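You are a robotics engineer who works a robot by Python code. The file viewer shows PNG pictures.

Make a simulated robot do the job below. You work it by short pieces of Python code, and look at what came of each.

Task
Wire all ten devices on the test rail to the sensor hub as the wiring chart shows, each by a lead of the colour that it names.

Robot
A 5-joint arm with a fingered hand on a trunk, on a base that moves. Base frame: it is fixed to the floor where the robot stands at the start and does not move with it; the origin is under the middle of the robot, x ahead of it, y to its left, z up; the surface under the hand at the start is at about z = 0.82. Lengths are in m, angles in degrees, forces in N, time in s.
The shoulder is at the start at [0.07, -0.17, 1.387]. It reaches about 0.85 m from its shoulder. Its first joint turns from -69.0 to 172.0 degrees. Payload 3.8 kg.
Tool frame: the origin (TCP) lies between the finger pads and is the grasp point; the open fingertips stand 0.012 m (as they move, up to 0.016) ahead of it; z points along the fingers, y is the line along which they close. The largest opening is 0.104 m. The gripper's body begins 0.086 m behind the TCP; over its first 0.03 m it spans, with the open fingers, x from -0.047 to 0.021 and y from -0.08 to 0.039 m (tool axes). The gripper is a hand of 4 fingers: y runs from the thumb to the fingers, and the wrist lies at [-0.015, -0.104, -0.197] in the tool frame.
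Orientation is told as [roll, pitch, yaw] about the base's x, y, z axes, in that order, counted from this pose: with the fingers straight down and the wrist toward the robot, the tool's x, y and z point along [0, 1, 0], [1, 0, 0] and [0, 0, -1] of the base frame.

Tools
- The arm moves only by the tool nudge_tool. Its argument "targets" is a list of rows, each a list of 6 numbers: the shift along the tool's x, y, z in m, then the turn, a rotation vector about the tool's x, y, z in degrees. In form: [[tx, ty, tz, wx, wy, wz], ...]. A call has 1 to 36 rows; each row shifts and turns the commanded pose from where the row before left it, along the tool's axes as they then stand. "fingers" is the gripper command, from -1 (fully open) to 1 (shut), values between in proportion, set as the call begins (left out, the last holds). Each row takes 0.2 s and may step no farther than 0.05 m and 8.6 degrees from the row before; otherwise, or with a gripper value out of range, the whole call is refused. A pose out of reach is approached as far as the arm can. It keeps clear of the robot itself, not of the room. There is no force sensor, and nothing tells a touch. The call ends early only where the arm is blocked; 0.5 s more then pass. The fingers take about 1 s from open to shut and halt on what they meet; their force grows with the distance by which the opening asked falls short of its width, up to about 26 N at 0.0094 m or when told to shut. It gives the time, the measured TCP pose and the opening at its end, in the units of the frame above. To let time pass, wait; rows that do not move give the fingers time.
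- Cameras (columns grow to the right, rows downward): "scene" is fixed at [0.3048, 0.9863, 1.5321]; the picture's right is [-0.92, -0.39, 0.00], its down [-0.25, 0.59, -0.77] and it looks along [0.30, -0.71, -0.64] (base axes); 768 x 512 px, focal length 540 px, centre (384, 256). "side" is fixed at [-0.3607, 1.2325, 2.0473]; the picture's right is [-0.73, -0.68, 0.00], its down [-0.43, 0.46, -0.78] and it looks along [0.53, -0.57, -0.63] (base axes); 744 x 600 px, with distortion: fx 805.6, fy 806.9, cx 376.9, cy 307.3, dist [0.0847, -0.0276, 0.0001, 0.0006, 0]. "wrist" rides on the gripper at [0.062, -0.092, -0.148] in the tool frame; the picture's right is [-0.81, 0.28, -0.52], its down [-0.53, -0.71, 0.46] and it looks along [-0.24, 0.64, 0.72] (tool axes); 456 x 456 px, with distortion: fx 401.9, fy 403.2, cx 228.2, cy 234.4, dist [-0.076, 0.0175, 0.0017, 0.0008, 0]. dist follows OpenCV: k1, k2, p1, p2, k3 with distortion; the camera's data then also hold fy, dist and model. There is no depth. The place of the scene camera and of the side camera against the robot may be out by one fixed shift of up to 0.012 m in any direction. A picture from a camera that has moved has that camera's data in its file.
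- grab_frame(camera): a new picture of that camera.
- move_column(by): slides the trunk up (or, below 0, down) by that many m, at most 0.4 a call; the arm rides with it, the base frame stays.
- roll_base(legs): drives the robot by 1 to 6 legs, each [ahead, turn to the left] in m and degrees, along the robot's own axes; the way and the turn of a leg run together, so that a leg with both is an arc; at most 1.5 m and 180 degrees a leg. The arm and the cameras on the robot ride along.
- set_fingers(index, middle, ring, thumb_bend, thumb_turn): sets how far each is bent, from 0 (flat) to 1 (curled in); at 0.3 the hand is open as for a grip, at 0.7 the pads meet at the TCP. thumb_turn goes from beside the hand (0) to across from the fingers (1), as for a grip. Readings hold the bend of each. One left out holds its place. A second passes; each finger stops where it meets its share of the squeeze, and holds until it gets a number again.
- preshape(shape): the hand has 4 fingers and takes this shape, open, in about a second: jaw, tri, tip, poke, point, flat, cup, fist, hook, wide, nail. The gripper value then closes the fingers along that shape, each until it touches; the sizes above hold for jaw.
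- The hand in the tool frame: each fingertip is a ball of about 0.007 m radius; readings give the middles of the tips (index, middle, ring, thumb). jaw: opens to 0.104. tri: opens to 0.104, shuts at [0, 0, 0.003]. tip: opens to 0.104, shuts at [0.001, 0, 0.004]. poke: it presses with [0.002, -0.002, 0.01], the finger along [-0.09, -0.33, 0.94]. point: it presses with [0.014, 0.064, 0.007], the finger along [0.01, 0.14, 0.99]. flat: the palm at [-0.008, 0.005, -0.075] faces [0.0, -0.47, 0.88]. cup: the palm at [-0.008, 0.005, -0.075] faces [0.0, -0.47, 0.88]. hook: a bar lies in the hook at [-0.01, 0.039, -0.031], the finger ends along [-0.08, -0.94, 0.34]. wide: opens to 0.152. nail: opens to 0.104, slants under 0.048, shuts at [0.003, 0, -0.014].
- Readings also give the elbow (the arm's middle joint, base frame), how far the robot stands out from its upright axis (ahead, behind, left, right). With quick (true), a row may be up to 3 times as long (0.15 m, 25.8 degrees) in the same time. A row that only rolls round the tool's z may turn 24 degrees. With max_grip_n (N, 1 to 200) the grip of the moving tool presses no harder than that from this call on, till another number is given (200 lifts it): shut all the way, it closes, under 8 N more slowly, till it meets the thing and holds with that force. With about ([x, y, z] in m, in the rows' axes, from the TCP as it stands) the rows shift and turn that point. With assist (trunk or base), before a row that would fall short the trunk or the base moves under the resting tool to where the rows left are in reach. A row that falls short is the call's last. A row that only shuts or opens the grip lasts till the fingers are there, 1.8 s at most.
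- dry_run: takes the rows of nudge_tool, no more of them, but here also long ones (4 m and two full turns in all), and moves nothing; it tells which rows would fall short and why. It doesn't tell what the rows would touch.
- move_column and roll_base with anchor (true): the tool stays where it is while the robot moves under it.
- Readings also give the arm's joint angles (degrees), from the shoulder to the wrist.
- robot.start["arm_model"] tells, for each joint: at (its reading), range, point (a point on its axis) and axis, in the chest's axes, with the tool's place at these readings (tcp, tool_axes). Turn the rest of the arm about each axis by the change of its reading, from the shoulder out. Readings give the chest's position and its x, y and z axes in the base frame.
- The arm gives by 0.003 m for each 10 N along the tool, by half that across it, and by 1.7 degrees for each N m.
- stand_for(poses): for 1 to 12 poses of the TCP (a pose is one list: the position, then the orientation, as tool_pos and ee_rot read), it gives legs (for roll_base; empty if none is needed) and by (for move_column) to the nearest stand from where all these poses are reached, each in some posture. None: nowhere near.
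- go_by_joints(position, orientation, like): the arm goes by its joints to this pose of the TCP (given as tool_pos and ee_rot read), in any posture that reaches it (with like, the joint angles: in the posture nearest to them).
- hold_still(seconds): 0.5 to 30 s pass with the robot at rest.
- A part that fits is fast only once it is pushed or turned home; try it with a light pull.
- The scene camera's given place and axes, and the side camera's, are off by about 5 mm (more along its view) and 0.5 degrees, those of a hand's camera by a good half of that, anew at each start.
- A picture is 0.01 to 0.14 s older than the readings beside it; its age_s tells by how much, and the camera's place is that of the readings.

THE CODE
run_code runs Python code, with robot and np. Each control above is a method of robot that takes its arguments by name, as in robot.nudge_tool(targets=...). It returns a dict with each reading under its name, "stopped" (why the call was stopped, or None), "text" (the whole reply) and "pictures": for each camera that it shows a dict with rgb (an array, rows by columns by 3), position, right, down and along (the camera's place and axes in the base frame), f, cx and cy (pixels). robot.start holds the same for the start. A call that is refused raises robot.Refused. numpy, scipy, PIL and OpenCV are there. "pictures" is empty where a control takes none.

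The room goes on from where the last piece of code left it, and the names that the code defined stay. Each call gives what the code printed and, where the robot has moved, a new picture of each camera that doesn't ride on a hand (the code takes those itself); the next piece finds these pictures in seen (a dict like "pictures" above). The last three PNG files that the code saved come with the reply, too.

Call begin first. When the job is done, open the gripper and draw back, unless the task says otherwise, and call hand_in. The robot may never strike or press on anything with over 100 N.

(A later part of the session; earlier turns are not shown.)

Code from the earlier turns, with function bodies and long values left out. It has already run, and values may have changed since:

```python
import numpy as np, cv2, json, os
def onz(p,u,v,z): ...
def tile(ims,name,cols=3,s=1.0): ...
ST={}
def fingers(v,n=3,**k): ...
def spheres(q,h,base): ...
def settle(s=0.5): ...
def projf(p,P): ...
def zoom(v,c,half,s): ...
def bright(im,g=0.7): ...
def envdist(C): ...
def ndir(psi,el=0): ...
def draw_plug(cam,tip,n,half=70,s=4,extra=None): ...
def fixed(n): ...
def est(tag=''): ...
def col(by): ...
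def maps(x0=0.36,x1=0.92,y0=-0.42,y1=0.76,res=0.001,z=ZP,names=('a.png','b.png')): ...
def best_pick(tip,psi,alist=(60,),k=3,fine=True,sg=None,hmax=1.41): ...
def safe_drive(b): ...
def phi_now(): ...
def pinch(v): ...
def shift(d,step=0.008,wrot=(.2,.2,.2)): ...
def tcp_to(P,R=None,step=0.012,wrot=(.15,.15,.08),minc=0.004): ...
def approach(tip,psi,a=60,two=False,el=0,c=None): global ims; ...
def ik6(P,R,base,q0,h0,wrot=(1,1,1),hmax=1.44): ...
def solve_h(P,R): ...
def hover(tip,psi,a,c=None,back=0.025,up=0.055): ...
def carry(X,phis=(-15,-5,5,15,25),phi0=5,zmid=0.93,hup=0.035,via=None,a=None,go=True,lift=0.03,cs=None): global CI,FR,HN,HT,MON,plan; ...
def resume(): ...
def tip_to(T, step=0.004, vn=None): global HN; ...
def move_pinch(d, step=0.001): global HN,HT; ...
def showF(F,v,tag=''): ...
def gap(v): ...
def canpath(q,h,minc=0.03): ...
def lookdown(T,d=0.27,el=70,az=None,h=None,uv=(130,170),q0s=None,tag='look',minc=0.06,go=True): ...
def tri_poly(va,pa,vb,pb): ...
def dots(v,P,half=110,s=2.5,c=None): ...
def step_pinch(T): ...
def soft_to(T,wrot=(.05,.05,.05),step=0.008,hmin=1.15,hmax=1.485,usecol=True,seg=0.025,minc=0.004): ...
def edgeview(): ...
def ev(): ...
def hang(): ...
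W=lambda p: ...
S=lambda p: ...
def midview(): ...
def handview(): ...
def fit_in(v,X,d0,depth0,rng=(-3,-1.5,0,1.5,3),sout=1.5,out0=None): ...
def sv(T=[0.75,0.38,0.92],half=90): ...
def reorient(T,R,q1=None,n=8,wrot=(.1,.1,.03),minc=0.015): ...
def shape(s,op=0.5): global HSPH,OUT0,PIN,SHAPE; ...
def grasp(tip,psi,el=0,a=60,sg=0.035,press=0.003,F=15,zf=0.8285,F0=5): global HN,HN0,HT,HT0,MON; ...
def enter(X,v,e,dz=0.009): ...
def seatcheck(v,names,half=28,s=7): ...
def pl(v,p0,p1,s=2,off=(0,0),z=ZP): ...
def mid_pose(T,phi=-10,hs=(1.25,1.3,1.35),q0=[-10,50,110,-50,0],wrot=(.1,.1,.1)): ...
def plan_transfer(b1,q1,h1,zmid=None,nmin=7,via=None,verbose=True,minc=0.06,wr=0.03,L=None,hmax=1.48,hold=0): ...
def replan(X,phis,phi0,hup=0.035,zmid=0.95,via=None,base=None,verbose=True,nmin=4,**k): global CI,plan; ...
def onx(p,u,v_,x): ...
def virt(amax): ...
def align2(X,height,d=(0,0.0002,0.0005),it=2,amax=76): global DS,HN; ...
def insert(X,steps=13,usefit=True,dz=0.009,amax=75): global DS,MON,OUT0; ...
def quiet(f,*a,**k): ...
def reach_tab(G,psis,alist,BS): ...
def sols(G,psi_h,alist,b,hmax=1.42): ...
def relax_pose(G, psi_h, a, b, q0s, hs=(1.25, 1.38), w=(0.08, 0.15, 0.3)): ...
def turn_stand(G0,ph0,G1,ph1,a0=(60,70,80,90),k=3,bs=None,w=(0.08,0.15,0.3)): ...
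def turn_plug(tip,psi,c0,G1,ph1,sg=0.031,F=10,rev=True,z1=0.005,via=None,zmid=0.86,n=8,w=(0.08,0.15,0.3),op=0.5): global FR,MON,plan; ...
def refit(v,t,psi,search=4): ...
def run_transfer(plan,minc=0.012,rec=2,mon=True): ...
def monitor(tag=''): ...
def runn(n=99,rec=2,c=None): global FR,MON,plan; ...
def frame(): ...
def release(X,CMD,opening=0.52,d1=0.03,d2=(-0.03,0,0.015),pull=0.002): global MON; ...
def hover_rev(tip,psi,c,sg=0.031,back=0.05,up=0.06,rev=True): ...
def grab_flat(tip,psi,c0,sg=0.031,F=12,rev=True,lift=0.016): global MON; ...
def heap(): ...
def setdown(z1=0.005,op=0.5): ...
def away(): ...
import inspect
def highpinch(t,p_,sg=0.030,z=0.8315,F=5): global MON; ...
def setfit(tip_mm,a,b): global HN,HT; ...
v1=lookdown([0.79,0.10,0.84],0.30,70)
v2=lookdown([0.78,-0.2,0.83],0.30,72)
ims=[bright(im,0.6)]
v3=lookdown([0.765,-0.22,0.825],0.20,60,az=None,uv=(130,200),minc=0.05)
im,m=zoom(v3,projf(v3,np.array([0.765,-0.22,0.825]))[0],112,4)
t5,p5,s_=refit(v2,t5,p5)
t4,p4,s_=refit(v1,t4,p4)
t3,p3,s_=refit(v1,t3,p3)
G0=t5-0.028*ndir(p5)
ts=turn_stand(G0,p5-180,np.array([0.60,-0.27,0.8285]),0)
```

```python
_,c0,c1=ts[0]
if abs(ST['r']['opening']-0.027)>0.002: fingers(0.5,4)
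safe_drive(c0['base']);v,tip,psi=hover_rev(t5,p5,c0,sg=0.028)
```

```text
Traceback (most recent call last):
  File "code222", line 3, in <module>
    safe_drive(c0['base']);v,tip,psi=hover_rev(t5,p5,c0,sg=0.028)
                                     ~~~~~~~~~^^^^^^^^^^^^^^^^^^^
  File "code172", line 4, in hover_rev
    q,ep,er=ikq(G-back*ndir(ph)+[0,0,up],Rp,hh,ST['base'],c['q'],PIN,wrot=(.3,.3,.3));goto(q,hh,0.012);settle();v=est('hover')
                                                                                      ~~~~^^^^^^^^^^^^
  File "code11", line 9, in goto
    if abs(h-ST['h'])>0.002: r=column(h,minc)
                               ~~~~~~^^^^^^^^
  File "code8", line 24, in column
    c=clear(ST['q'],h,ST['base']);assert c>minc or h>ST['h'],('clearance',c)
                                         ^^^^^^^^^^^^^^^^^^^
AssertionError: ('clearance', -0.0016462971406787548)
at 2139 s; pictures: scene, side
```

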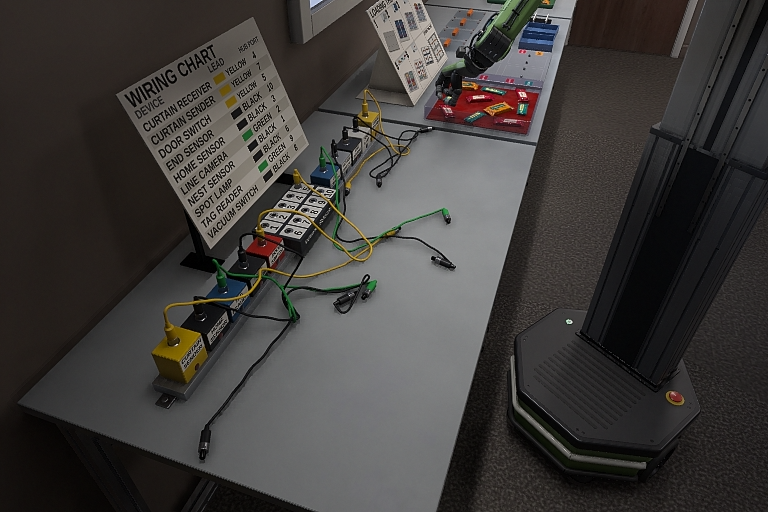

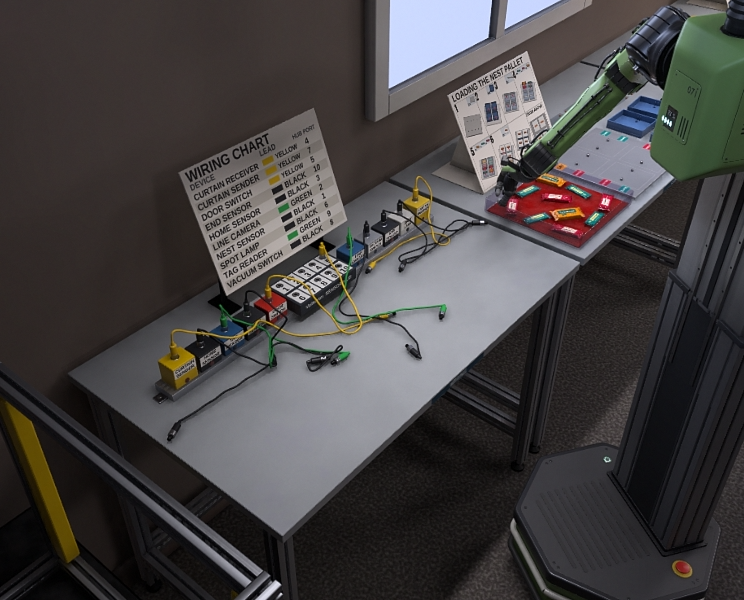

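```python
settle();v=est('hover');tip,psi,s_=refit(v,t5,p5,5);print(tip,psi,s_,pinch(v))
tile([draw_plug(v,tip,ndir(psi),80,3.5),cv2.resize(bright(v['rgb']),(560,560))],'a.png',2,0.9)
G=tip-0.028*ndir(psi);G[2]=0.8285
st_=relax_pose(G,psi+180,70,ST['base'],[c0['q']],hs=(c0['h'],),w=(1,0.03,0.3));C,rr=spheres(st_['q'],st_['h'],ST['base']);print(np.round(st_['q']),st_['h'],st_['er']);print(np.round(np.c_[C,rr,envdist(C)-rr],3))
```

```text
[ 0.718  -0.3691  0.8275] 224.72364819486484 0.2588255660674323 [ 0.702  -0.3835  0.9103]
[-37.  50.  76. -44. 142.] 1.3964478669592473 [ 0.0001  0.1714 -0.0008]
[[ 0.76  -0.379  0.841  0.01   0.011]
 [ 0.707 -0.322  0.834  0.01   0.004]
 [ 0.749 -0.381  0.861  0.014  0.01 ]
 [ 0.7   -0.338  0.87   0.018  0.032]
 [ 0.741 -0.382  0.843  0.012  0.011]
 [ 0.727 -0.395  0.841  0.012 -0.001]
 [ 0.696 -0.37   0.904  0.04   0.001]
 [ 0.654 -0.349  0.941  0.045  0.035]
 [ 0.681 -0.277  0.974  0.03   0.124]
 [ 0.609 -0.331  0.994  0.05   0.083]
 [ 0.752 -0.364  0.828  0.007  0.001]
 [ 0.724 -0.335  0.828  0.007  0.001]
 [ 0.455 -0.447  1.205  0.07   0.245]
 [ 0.493 -0.418  1.152  0.065  0.197]
 [ 0.532 -0.389  1.1    0.06   0.152]
 [ 0.57  -0.36   1.047  0.05   0.117]
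 [ 0.351 -0.313  1.32   0.07   0.38 ]
 [ 0.403 -0.38   1.262  0.07   0.305]]
at 2139 s; pictures: scene, side, a.png
```

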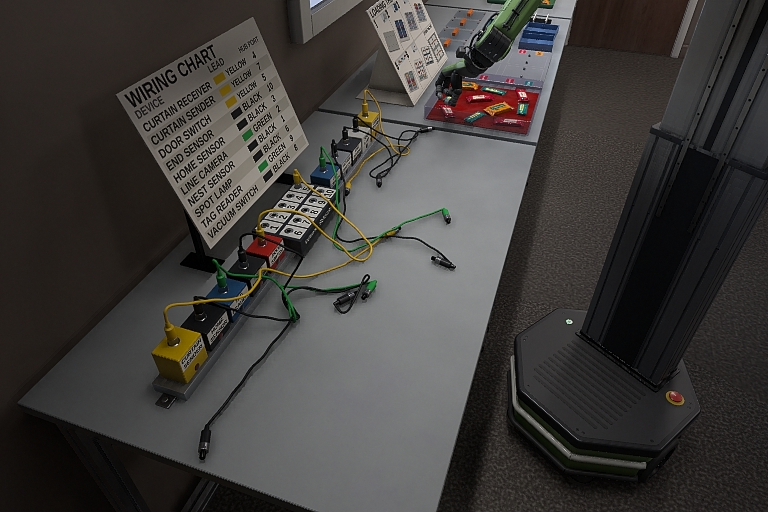

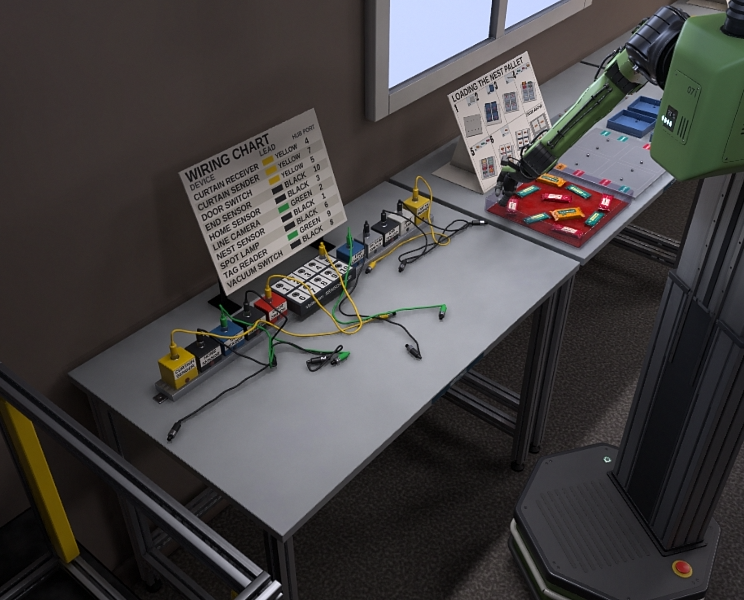

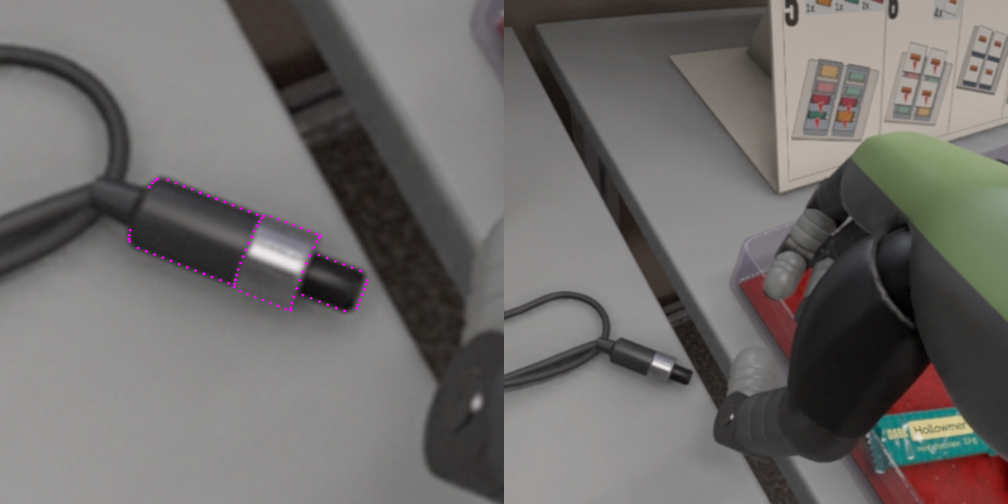

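```python
k=456/504
for uv in [(734,285),(790,362),(900,500)]: print(np.round(onz(v,(uv[0]-504)*k,uv[1]*k,0.82),3))
# rim corner from two views
c_=fixed('side');cv2.imwrite('b.png',cv2.cvtColor(bright(zoom(c_,np.array([500.,205.]),40,10)[0]),cv2.COLOR_RGB2BGR))
for z in (0.85,0.86,0.87,0.88): print(z,np.round(onz(v,(742-504)*k,232*k,z),3),np.round(projf(c_,onz(v,(742-504)*k,232*k,z))[0]-[460,165],1)*10)
```

```text
[ 0.766 -0.421  0.82 ]
[ 0.706 -0.428  0.82 ]
[ 0.614 -0.444  0.82 ]
0.85 [ 0.783 -0.429  0.85 ] [230. 337.]
0.86 [ 0.777 -0.424  0.86 ] [239. 322.]
0.87 [ 0.77  -0.418  0.87 ] [248. 307.]
0.88 [ 0.764 -0.412  0.88 ] [257. 291.]
at 2139 s; pictures: b.png
```

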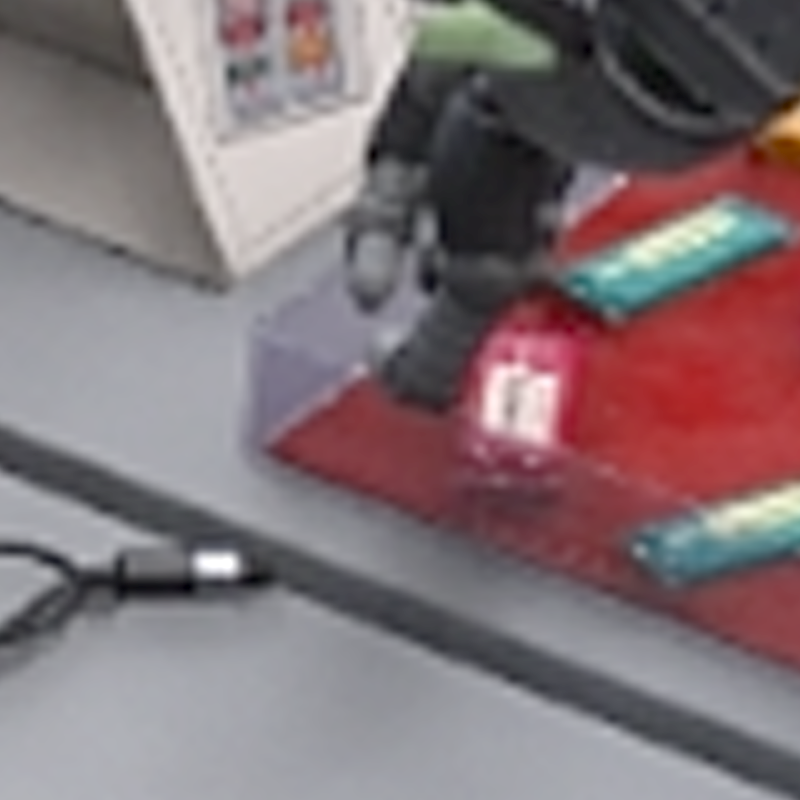

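```python
src=inspect.getsource(envdist).replace('[-0.1,-0.58,0.89]','[-0.06,-0.594,0.87]');exec(src)
G=tip-0.028*ndir(psi);G[2]=0.8285
a_=grab_flat(tip,psi,c0,sg=0.028,F=12,rev=True,lift=0.02)
```

```text
start [-37.  50.  76. -44. 142.] 1.396 [ 0.   0.2 -0. ]
pre err [0.3 0.4 1. ]
open 0.0098
at 2149 s; pictures: scene, side, b.png
```

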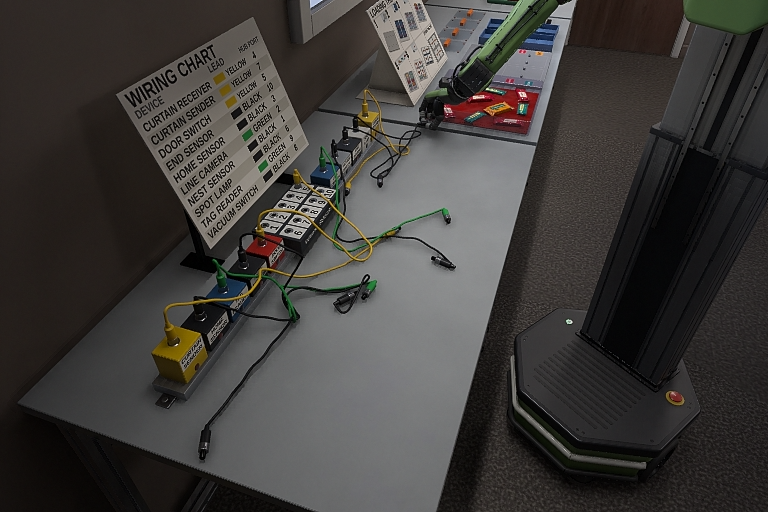

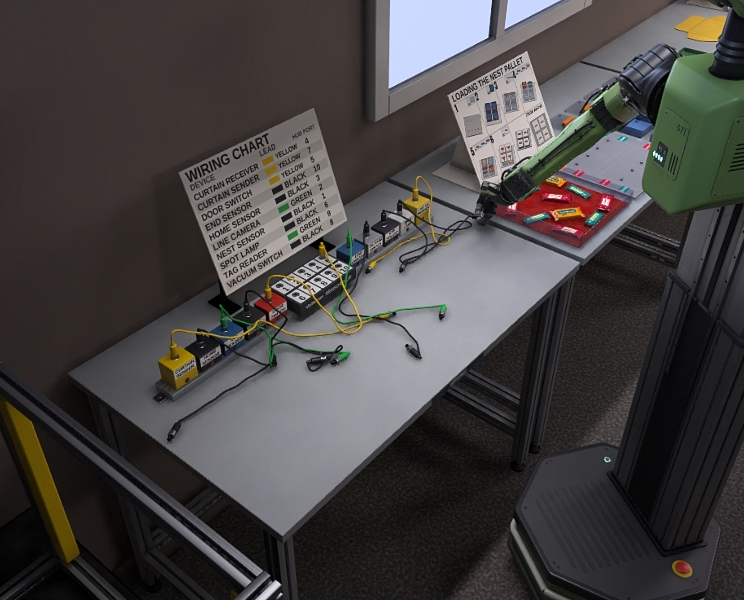

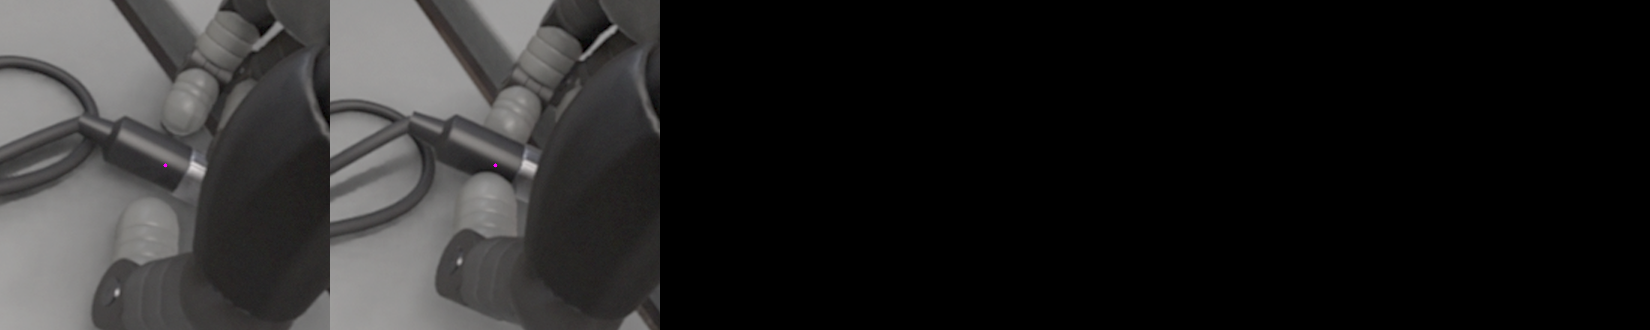

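```python
def rview(T=(0.75,-0.17,0.85),half=(75,85)):
    return [cv2.resize(bright(zoom(fixed(n_),projf(fixed(n_),np.array(T))[0],h_,4)[0],0.7),(600,600)) for n_,h_ in zip(('scene','side'),half)]
en=relax_pose(np.array([0.60,-0.27,0.8285]),0,a_,ST['base'],[c1['q']],hs=(1.4,));print(np.round(en['q']),en['h'],np.round(en['er']))
FR=[];MON=[]
plan=plan_transfer(ST['base'],en['q'],en['h']+0.025,zmid=0.87,nmin=6,verbose=True,minc=0.03);mc=min(p_['c'] for p_ in plan);print(mc);assert mc>0.004
run_transfer(plan,minc=0.002,rec=3,mon=False);settle();v=est();print(ST['r']['opening'])
tile([cv2.resize(bright(v['rgb'],0.6),(600,600))]+rview(),'b.png',3,0.85)
```

```text
[-24.  32.  96. -99. 163.] 1.3841799772747427 [ 0.  0. -0.]
[0 0] [-36.  48.  81. -54. 146.] h1.44 P [ 0.72 -0.33  0.85] swing [ 0.74 -0.35  0.83] n [ 0.8  0.6 -0.2] y [ 0.6 -0.8 -0. ] c 0.014 0.018
[0 0] [-34.  45.  85. -63. 150.] h1.46 P [ 0.69 -0.32  0.87] swing [ 0.72 -0.33  0.85] n [ 0.8  0.5 -0.2] y [ 0.5 -0.9 -0. ] c 0.031 0.039
[0 0] [-32.  41.  88. -72. 153.] h1.46 P [ 0.67 -0.31  0.87] swing [ 0.69 -0.32  0.87] n [ 0.9  0.4 -0.2] y [ 0.4 -0.9 -0. ] c 0.053 0.053
[0 0] [-29.  38.  91. -81. 156.] h1.45 P [ 0.65 -0.3   0.87] swing [ 0.67 -0.31  0.87] n [ 0.9  0.3 -0.2] y [ 0.3 -1.  -0. ] c 0.057 0.057
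[0 0] [-27.  35.  94. -90. 160.] h1.43 P [ 0.63 -0.28  0.85] swing [ 0.65 -0.3   0.87] n [ 1.   0.1 -0.2] y [ 0.1 -1.  -0. ] c 0.057 0.057
[0 0] [-24.  32.  96. -99. 163.] h1.41 P [ 0.6  -0.27  0.84] swing [ 0.63 -0.28  0.85] n [ 1.   0.  -0.2] y [-0. -1. -0.] c 0.041 0.041
0.01371550951763446
0.0098
at 2159 s; pictures: scene, side, b.png
```

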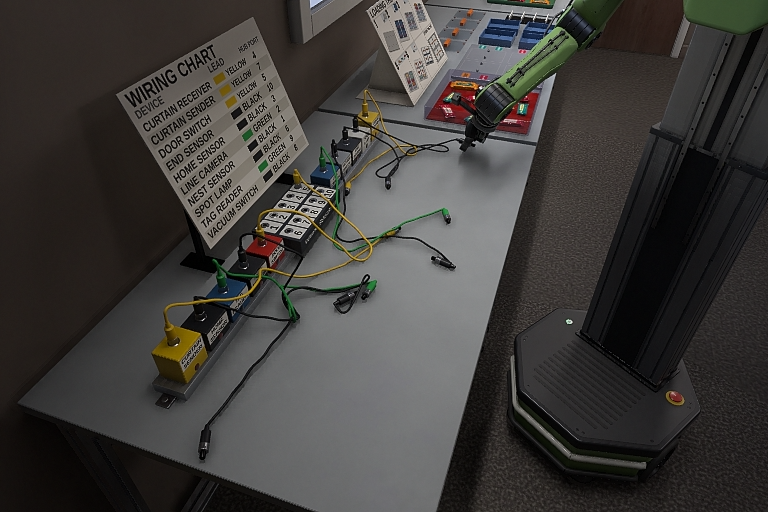

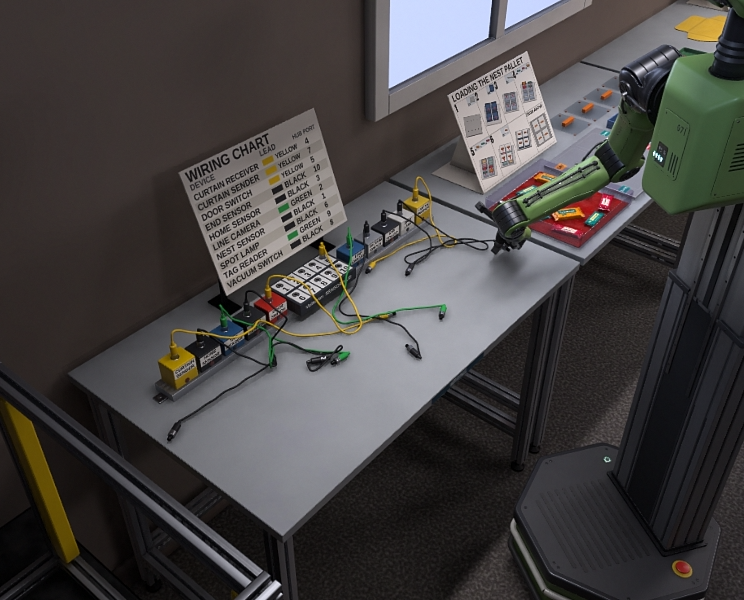

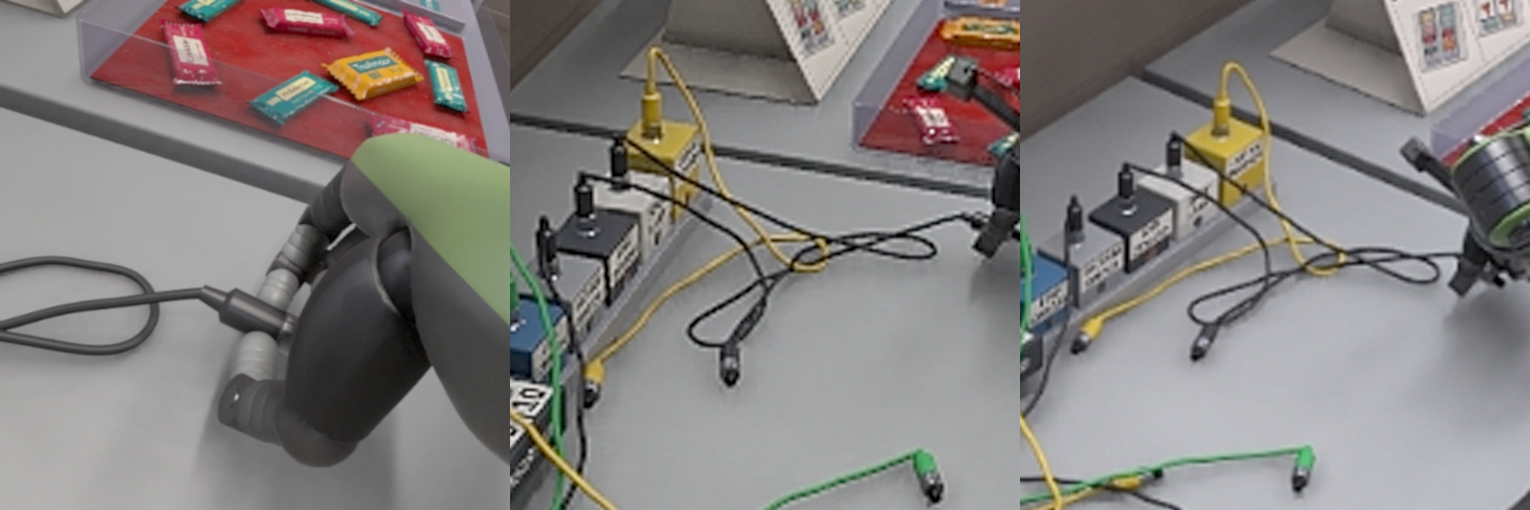

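```python
en=relax_pose(np.array([0.51,-0.26,0.8285]),0,a_,ST['base'],[ST['q']],hs=(1.3,1.4));print(np.round(en['q']),en['h'],np.round(en['er']),en['ep'])
plan=plan_transfer(ST['base'],en['q'],en['h']+0.025,zmid=0.85,nmin=4,verbose=True,minc=0.03);mc=min(p_['c'] for p_ in plan);print(mc);assert mc>0.004
run_transfer(plan,minc=0.002,rec=3,mon=False);settle();v=est();print(ST['r']['opening'])
tile([cv2.resize(bright(v['rgb'],0.6),(600,600))]+rview((0.70,-0.2,0.85)),'b.png',3,0.85)
```

```text
[ -33.   28.  117. -109.  166.] 1.3449973690125228 [4. 4. 0.] 3.657191837163918e-05
[0 0] [ -27.   31.  102. -101.  164.] h1.41 P [ 0.58 -0.27  0.85] swing [ 0.6  -0.27  0.84] n [ 1.   0.  -0.2] y [ 0. -1. -0.] c 0.026 0.026
[0 0] [ -29.   30.  107. -104.  165.] h1.40 P [ 0.56 -0.27  0.85] swing [ 0.58 -0.27  0.85] n [ 1.   0.  -0.2] y [ 0. -1. -0.] c 0.034 0.034
[0 0] [ -31.   29.  112. -107.  165.] h1.39 P [ 0.53 -0.26  0.85] swing [ 0.56 -0.27  0.85] n [ 1.   0.  -0.2] y [ 0. -1. -0.] c 0.037 0.037
[0 0] [ -33.   28.  117. -109.  166.] h1.37 P [ 0.51 -0.26  0.84] swing [ 0.53 -0.26  0.85] n [ 1.   0.  -0.2] y [ 0.  -1.  -0.1] c 0.034 0.034
0.0261125289009655
0.0096
at 2166 s; pictures: scene, side, b.png
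```

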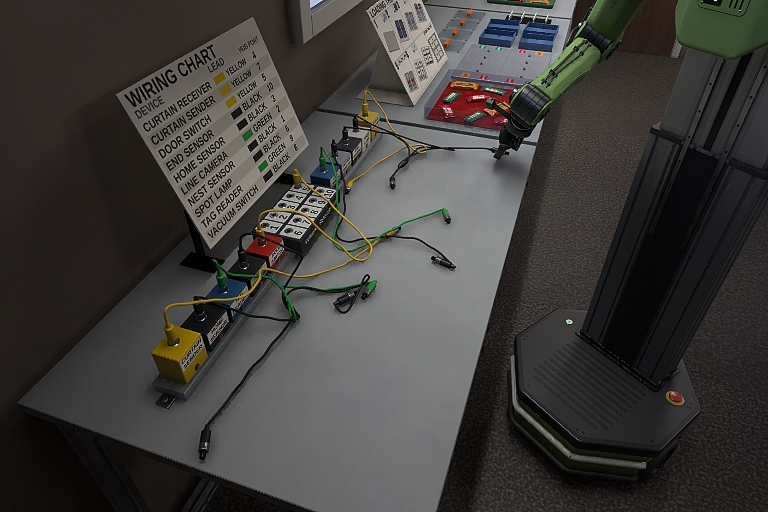

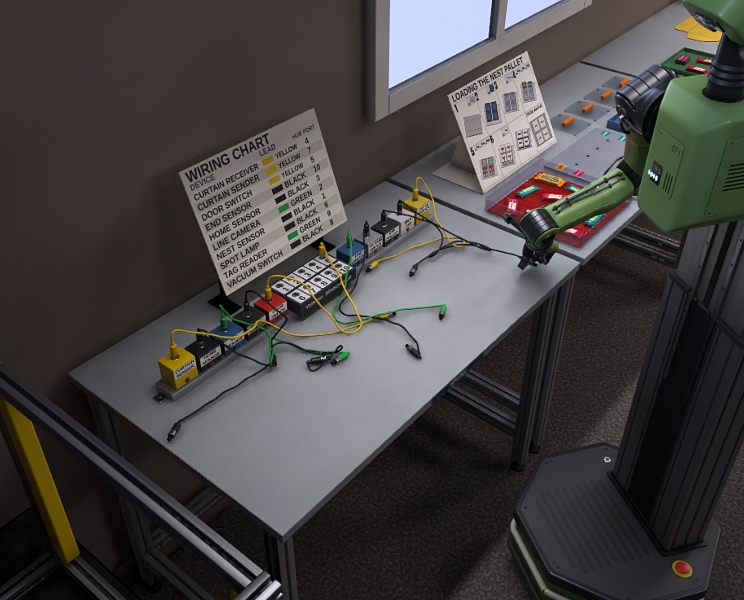

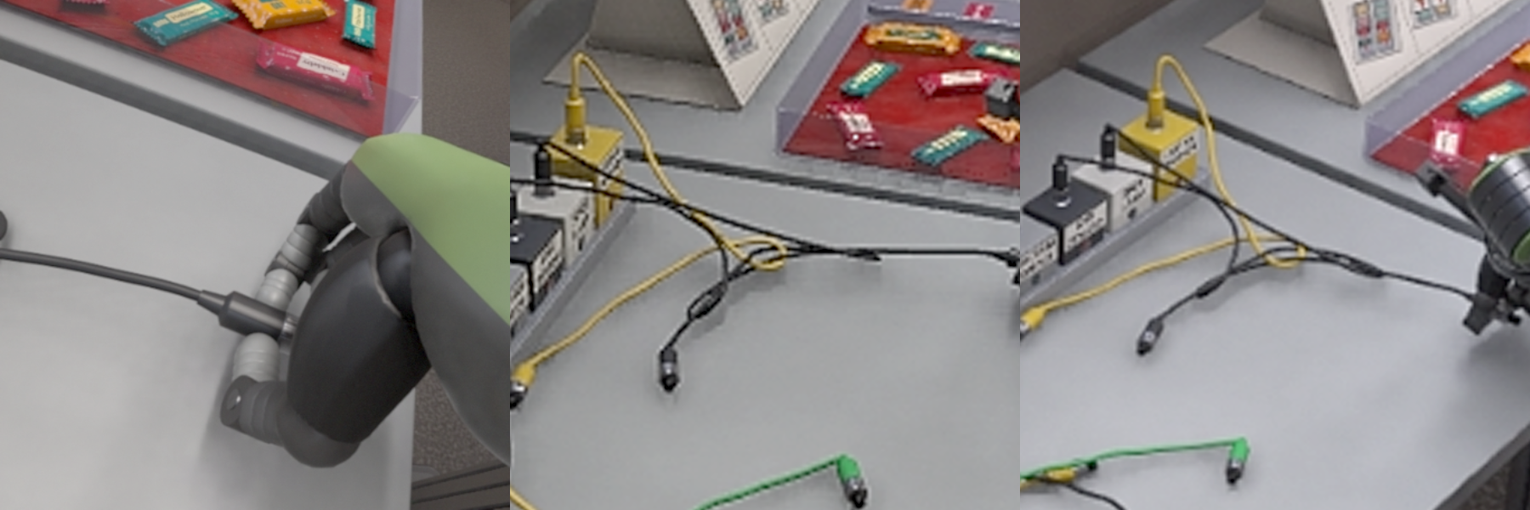

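```python
setdown();ims=[]
v=lookdown([0.70,-0.19,0.825],0.30,75,uv=(130,200))
tile([cv2.resize(ims[-1],(912,912),interpolation=cv2.INTER_CUBIC)],'c.png',1)
```

```text
look cost 0.27 [-20.  28. 108. -93. 164.] 1.44
at 2176 s; pictures: scene, side, c.png
```

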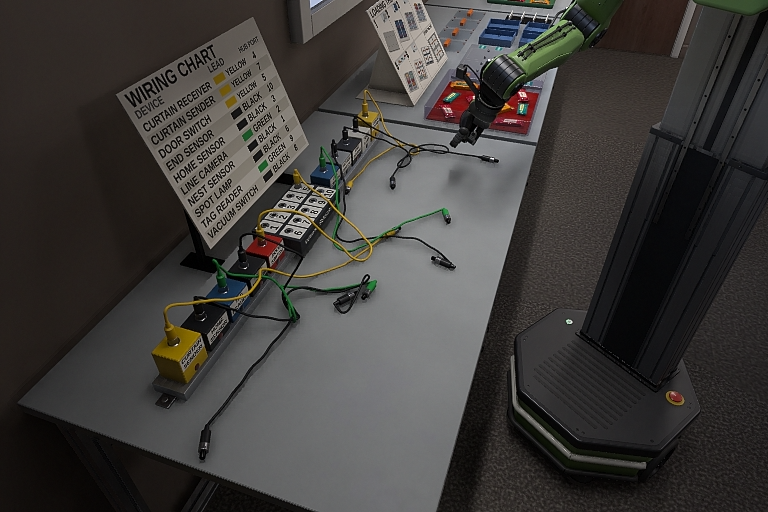

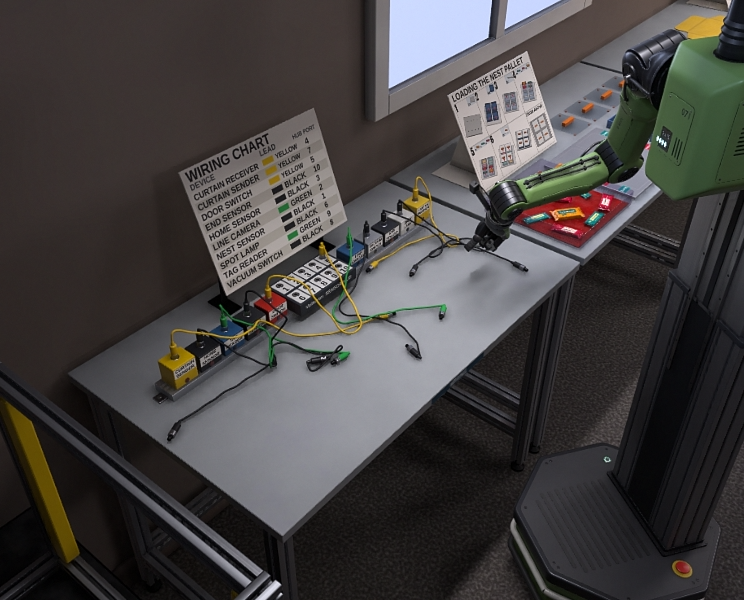

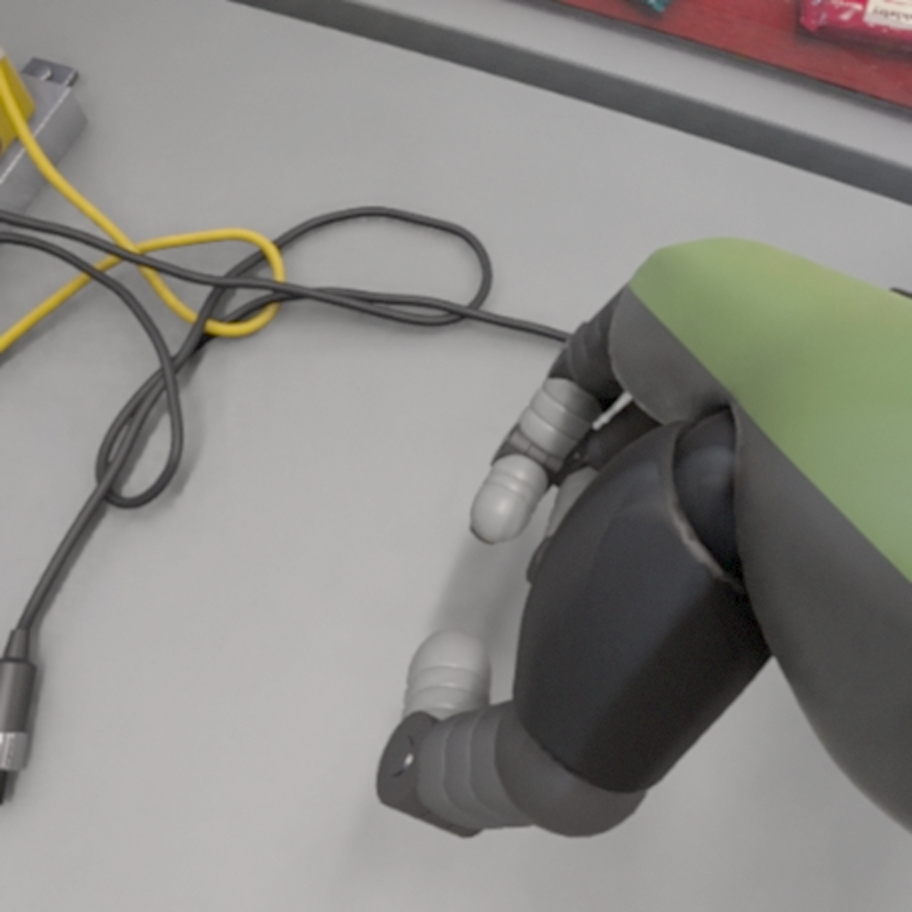

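```python
t4,p4=pl(v,(2,800),(20,630));print(t4,p4)
cs=best_pick(t4,p4,(60,),k=3)
tip,psi,el=approach(t4,p4,60,c=cs[0])
```

```text
[ 0.7059 -0.0387  0.8275] 118.15115548014538
{'tot': np.float64(0.975), 'score': np.float64(1.0), 'base': array([ 0.123, -0.158, 60.112]), 'h': np.float64(1.263), 'q': array([-44.06 ,  74.584,  93.065,  -1.871, 117.297]), 'sl': np.float64(-7.492), 'a': np.int64(60)}
{'tot': np.float64(0.96), 'score': np.float64(1.0), 'base': array([ 0.098, -0.201, 70.112]), 'h': np.float64(1.303), 'q': array([-41.402,  66.395,  80.184,   3.203, 115.907]), 'sl': np.float64(-4.434), 'a': np.int64(60)}
{'tot': np.float64(0.95), 'score': np.float64(1.0), 'base': array([ 0.148, -0.114, 60.112]), 'h': np.float64(1.311), 'q': array([-44.313,  64.655,  88.298,   2.98 , 107.365]), 'sl': np.float64(-4.661), 'a': np.int64(60)}
plug [ 0.7092 -0.0349  0.8275] 113.01259063758576 0.277461119066972
at 2186 s; pictures: scene, side, a.png
```

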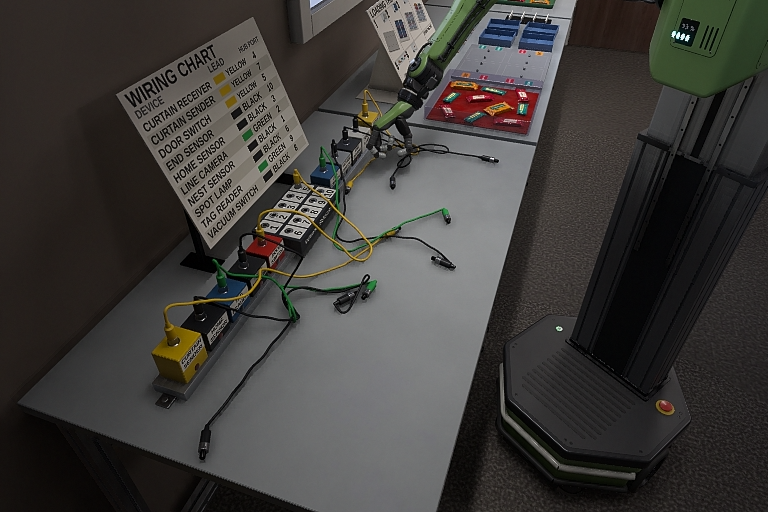

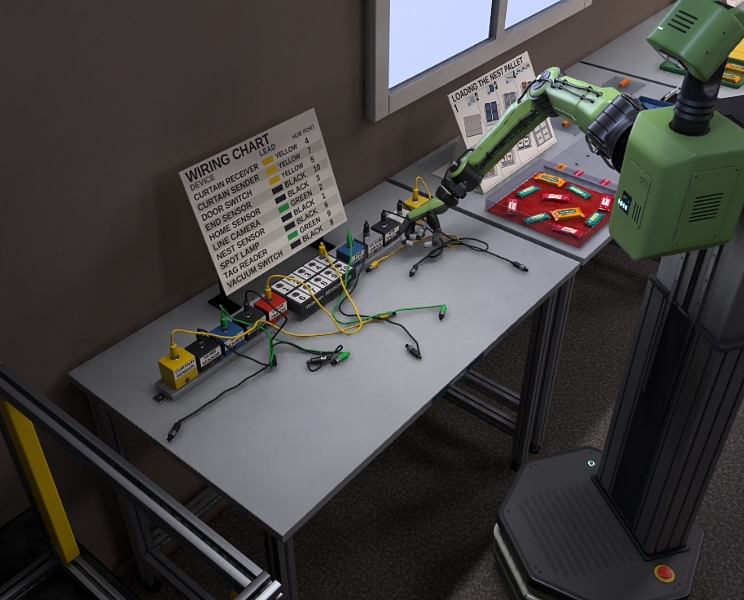

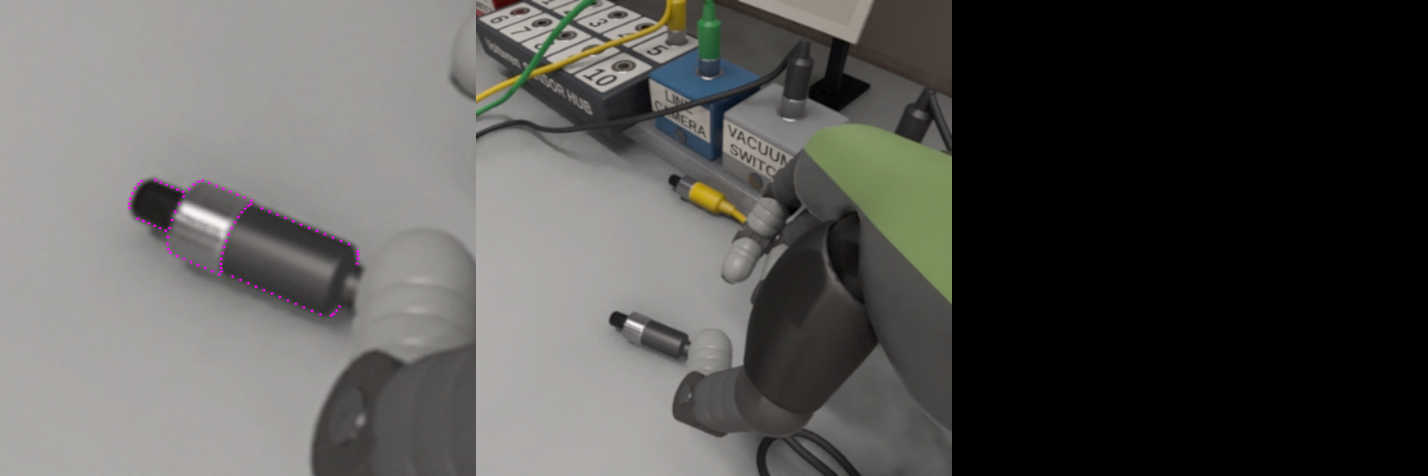

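```python
v=grasp(tip,psi,el);col(0.02)
def drag(G1,ph,a=60,n=4,z=0.86,T=(0.72,-0.15,0.85),hs=(1.25,1.38),w=(0.08,0.15,0.3),show_=True):
    global plan,FR,MON
    en=relax_pose(np.r_[G1,0.8285],ph,a,ST['base'],[ST['q']],hs=hs,w=w);print(np.round(en['q']),round(en['h'],3),np.round(en['er']),round(en['ep'],4));assert en['ep']<0.005
    FR=[];plan=plan_transfer(ST['base'],en['q'],en['h']+z-0.8285,zmid=z-0.005,nmin=n,verbose=False,minc=0.03);mc=min(p_['c'] for p_ in plan);assert mc>0.004,mc
    run_transfer(plan,minc=0.002,rec=0,mon=False);settle();v=est();print('open',ST['r']['opening'],np.round(pinch(v),3))
    if show_: tile([cv2.resize(bright(v['rgb'],0.6),(600,600))]+rview(T),'b.png',3,0.85)
    return v
v=drag([0.665,0.03],125,z=0.865)
```

```text
pre err [ 0.1896  0.0158 -0.4218] [ 0.1958 -0.103  -0.1619]
down [ 0.3142  0.4011 -0.003 ] [[0.0021, 0.0201, -0.0132], [-0.009, -0.0045, -0.0474], [-0.0249, -0.0072, -0.0547], [0.0022, -0.0223, -0.0148]]
pressed z [np.float64(0.8271), np.float64(0.8288)]
shut open 0.0106 tip [34.4  0.3  2. ] ab [61.7  2. ] grip s 35.5 out -0.6 side 0.6 s 0.276
lift open 0.0098 tip [34.2 -0.4  2.3] ab [60.5  1.2] grip s 35.1 out -1.4 side 0.2 s 0.278
firm open 0.0096 tip [34.1 -1.2  2.5] ab [60.6  0.5] grip s 35.7 out -0.5 side -0.0 s 0.278
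[-43.  90. 112. -16. 128.] 1.184 [-1. -0.  0.] 0.0
open 0.0089 [0.664 0.029 0.865]
at 2207 s; pictures: scene, side, b.png
```

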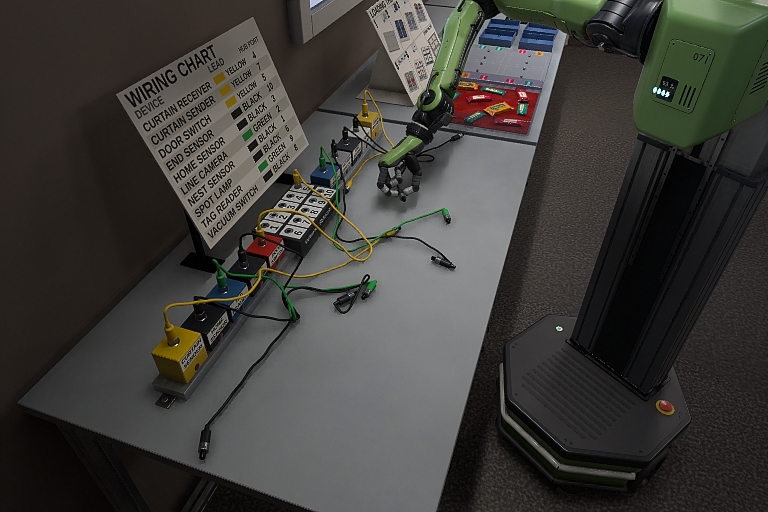

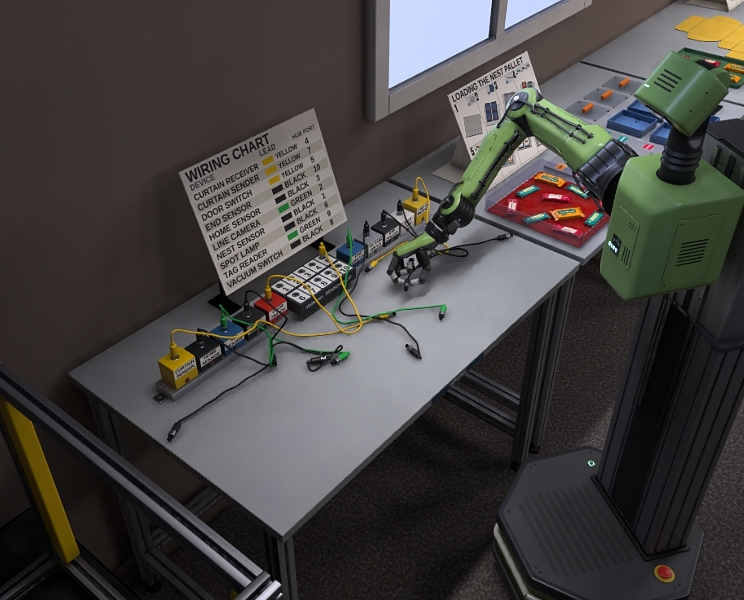

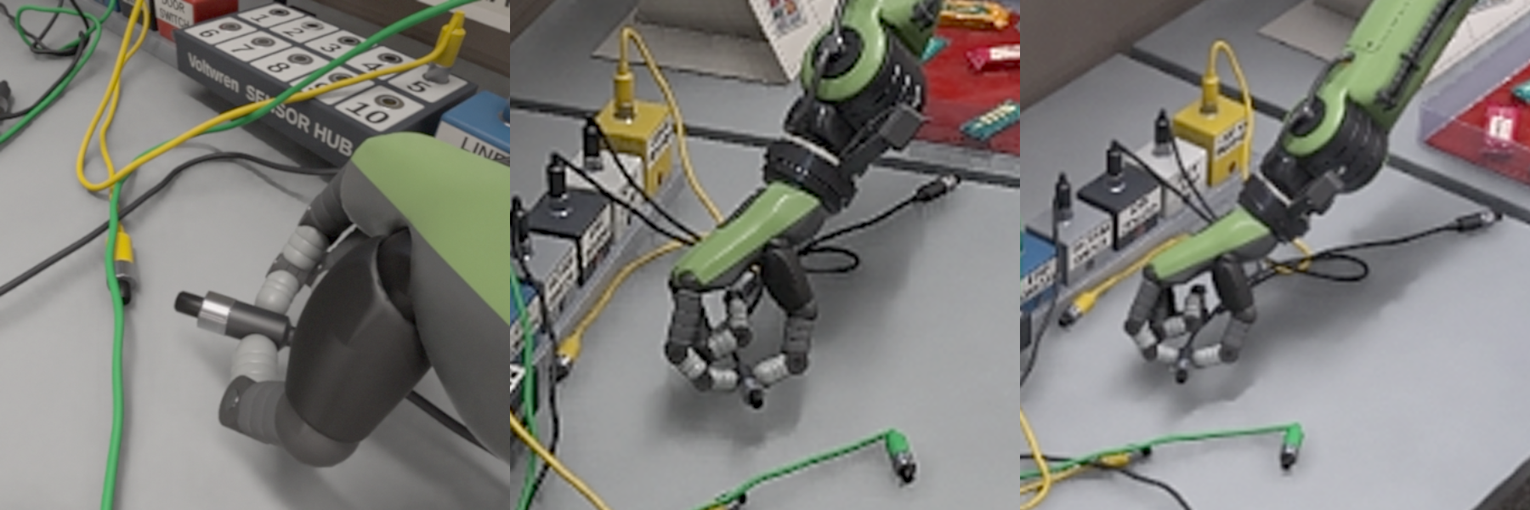

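```python
v=drag([0.66,0.11],95,z=0.89);monitor()
```

```text
[ -7.  25. 100. -50.  78.] 1.301 [-1. -0. -0.] 0.0
open 0.0088 [0.659 0.11  0.891]
[ a62 b0 o-0.9]
at 2220 s; pictures: scene, side, b.png
```

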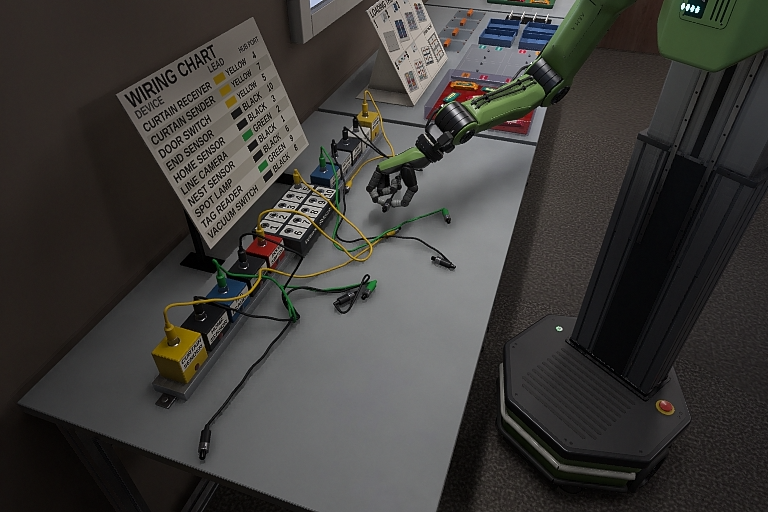

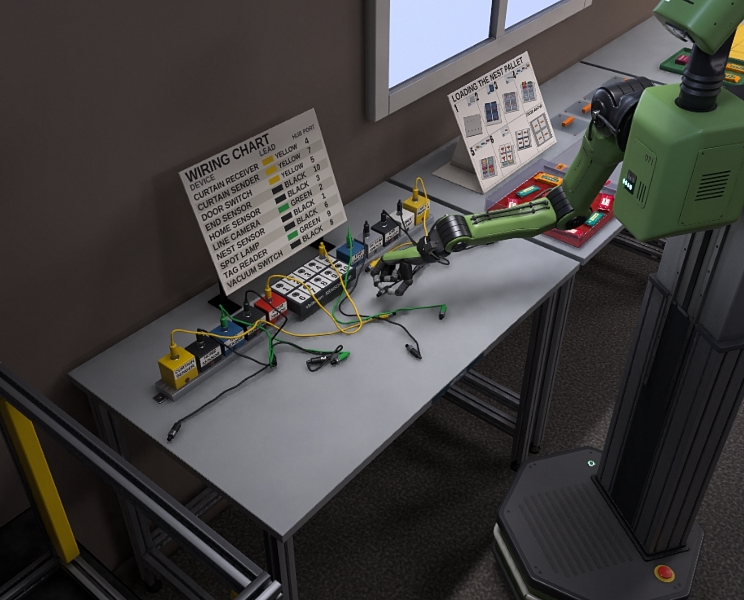

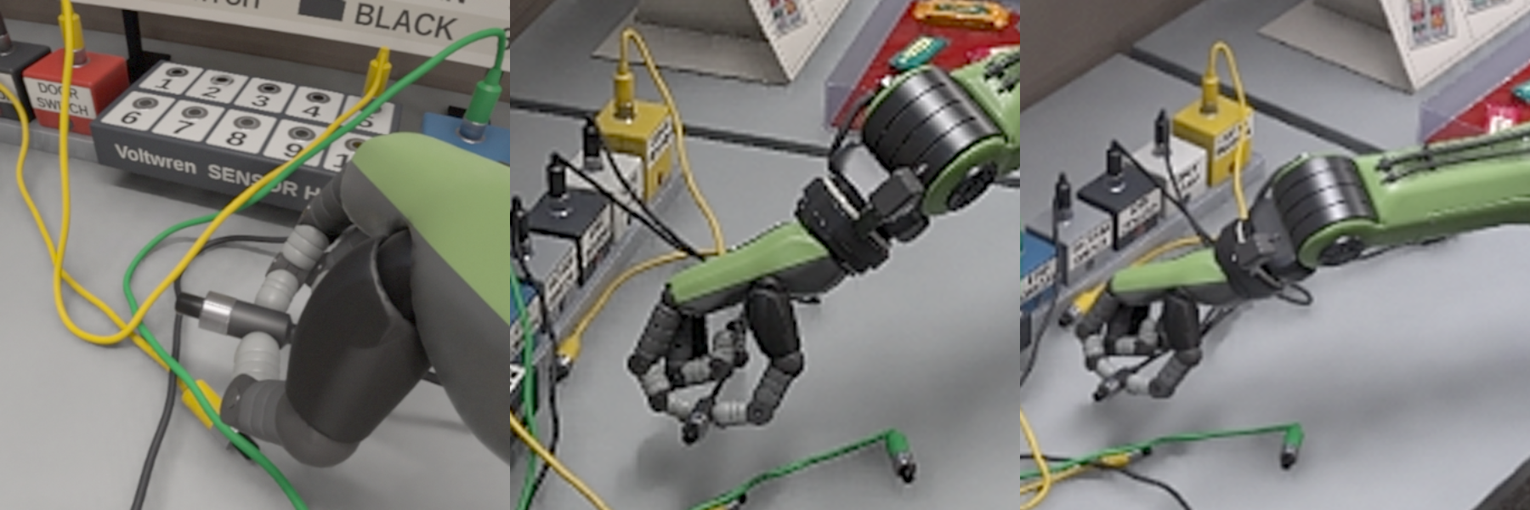

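```python
v=drag([0.54,-0.02],80,z=0.885,n=6,T=(0.70,-0.13,0.85));monitor()
```

```text
[-34.  38. 138. -76. 112.] 1.23 [11.  1.  0.] 0.0
open 0.0088 [ 0.538 -0.022  0.886]
[ a60 b-2 o-1.0]
at 2233 s; pictures: scene, side, b.png
```

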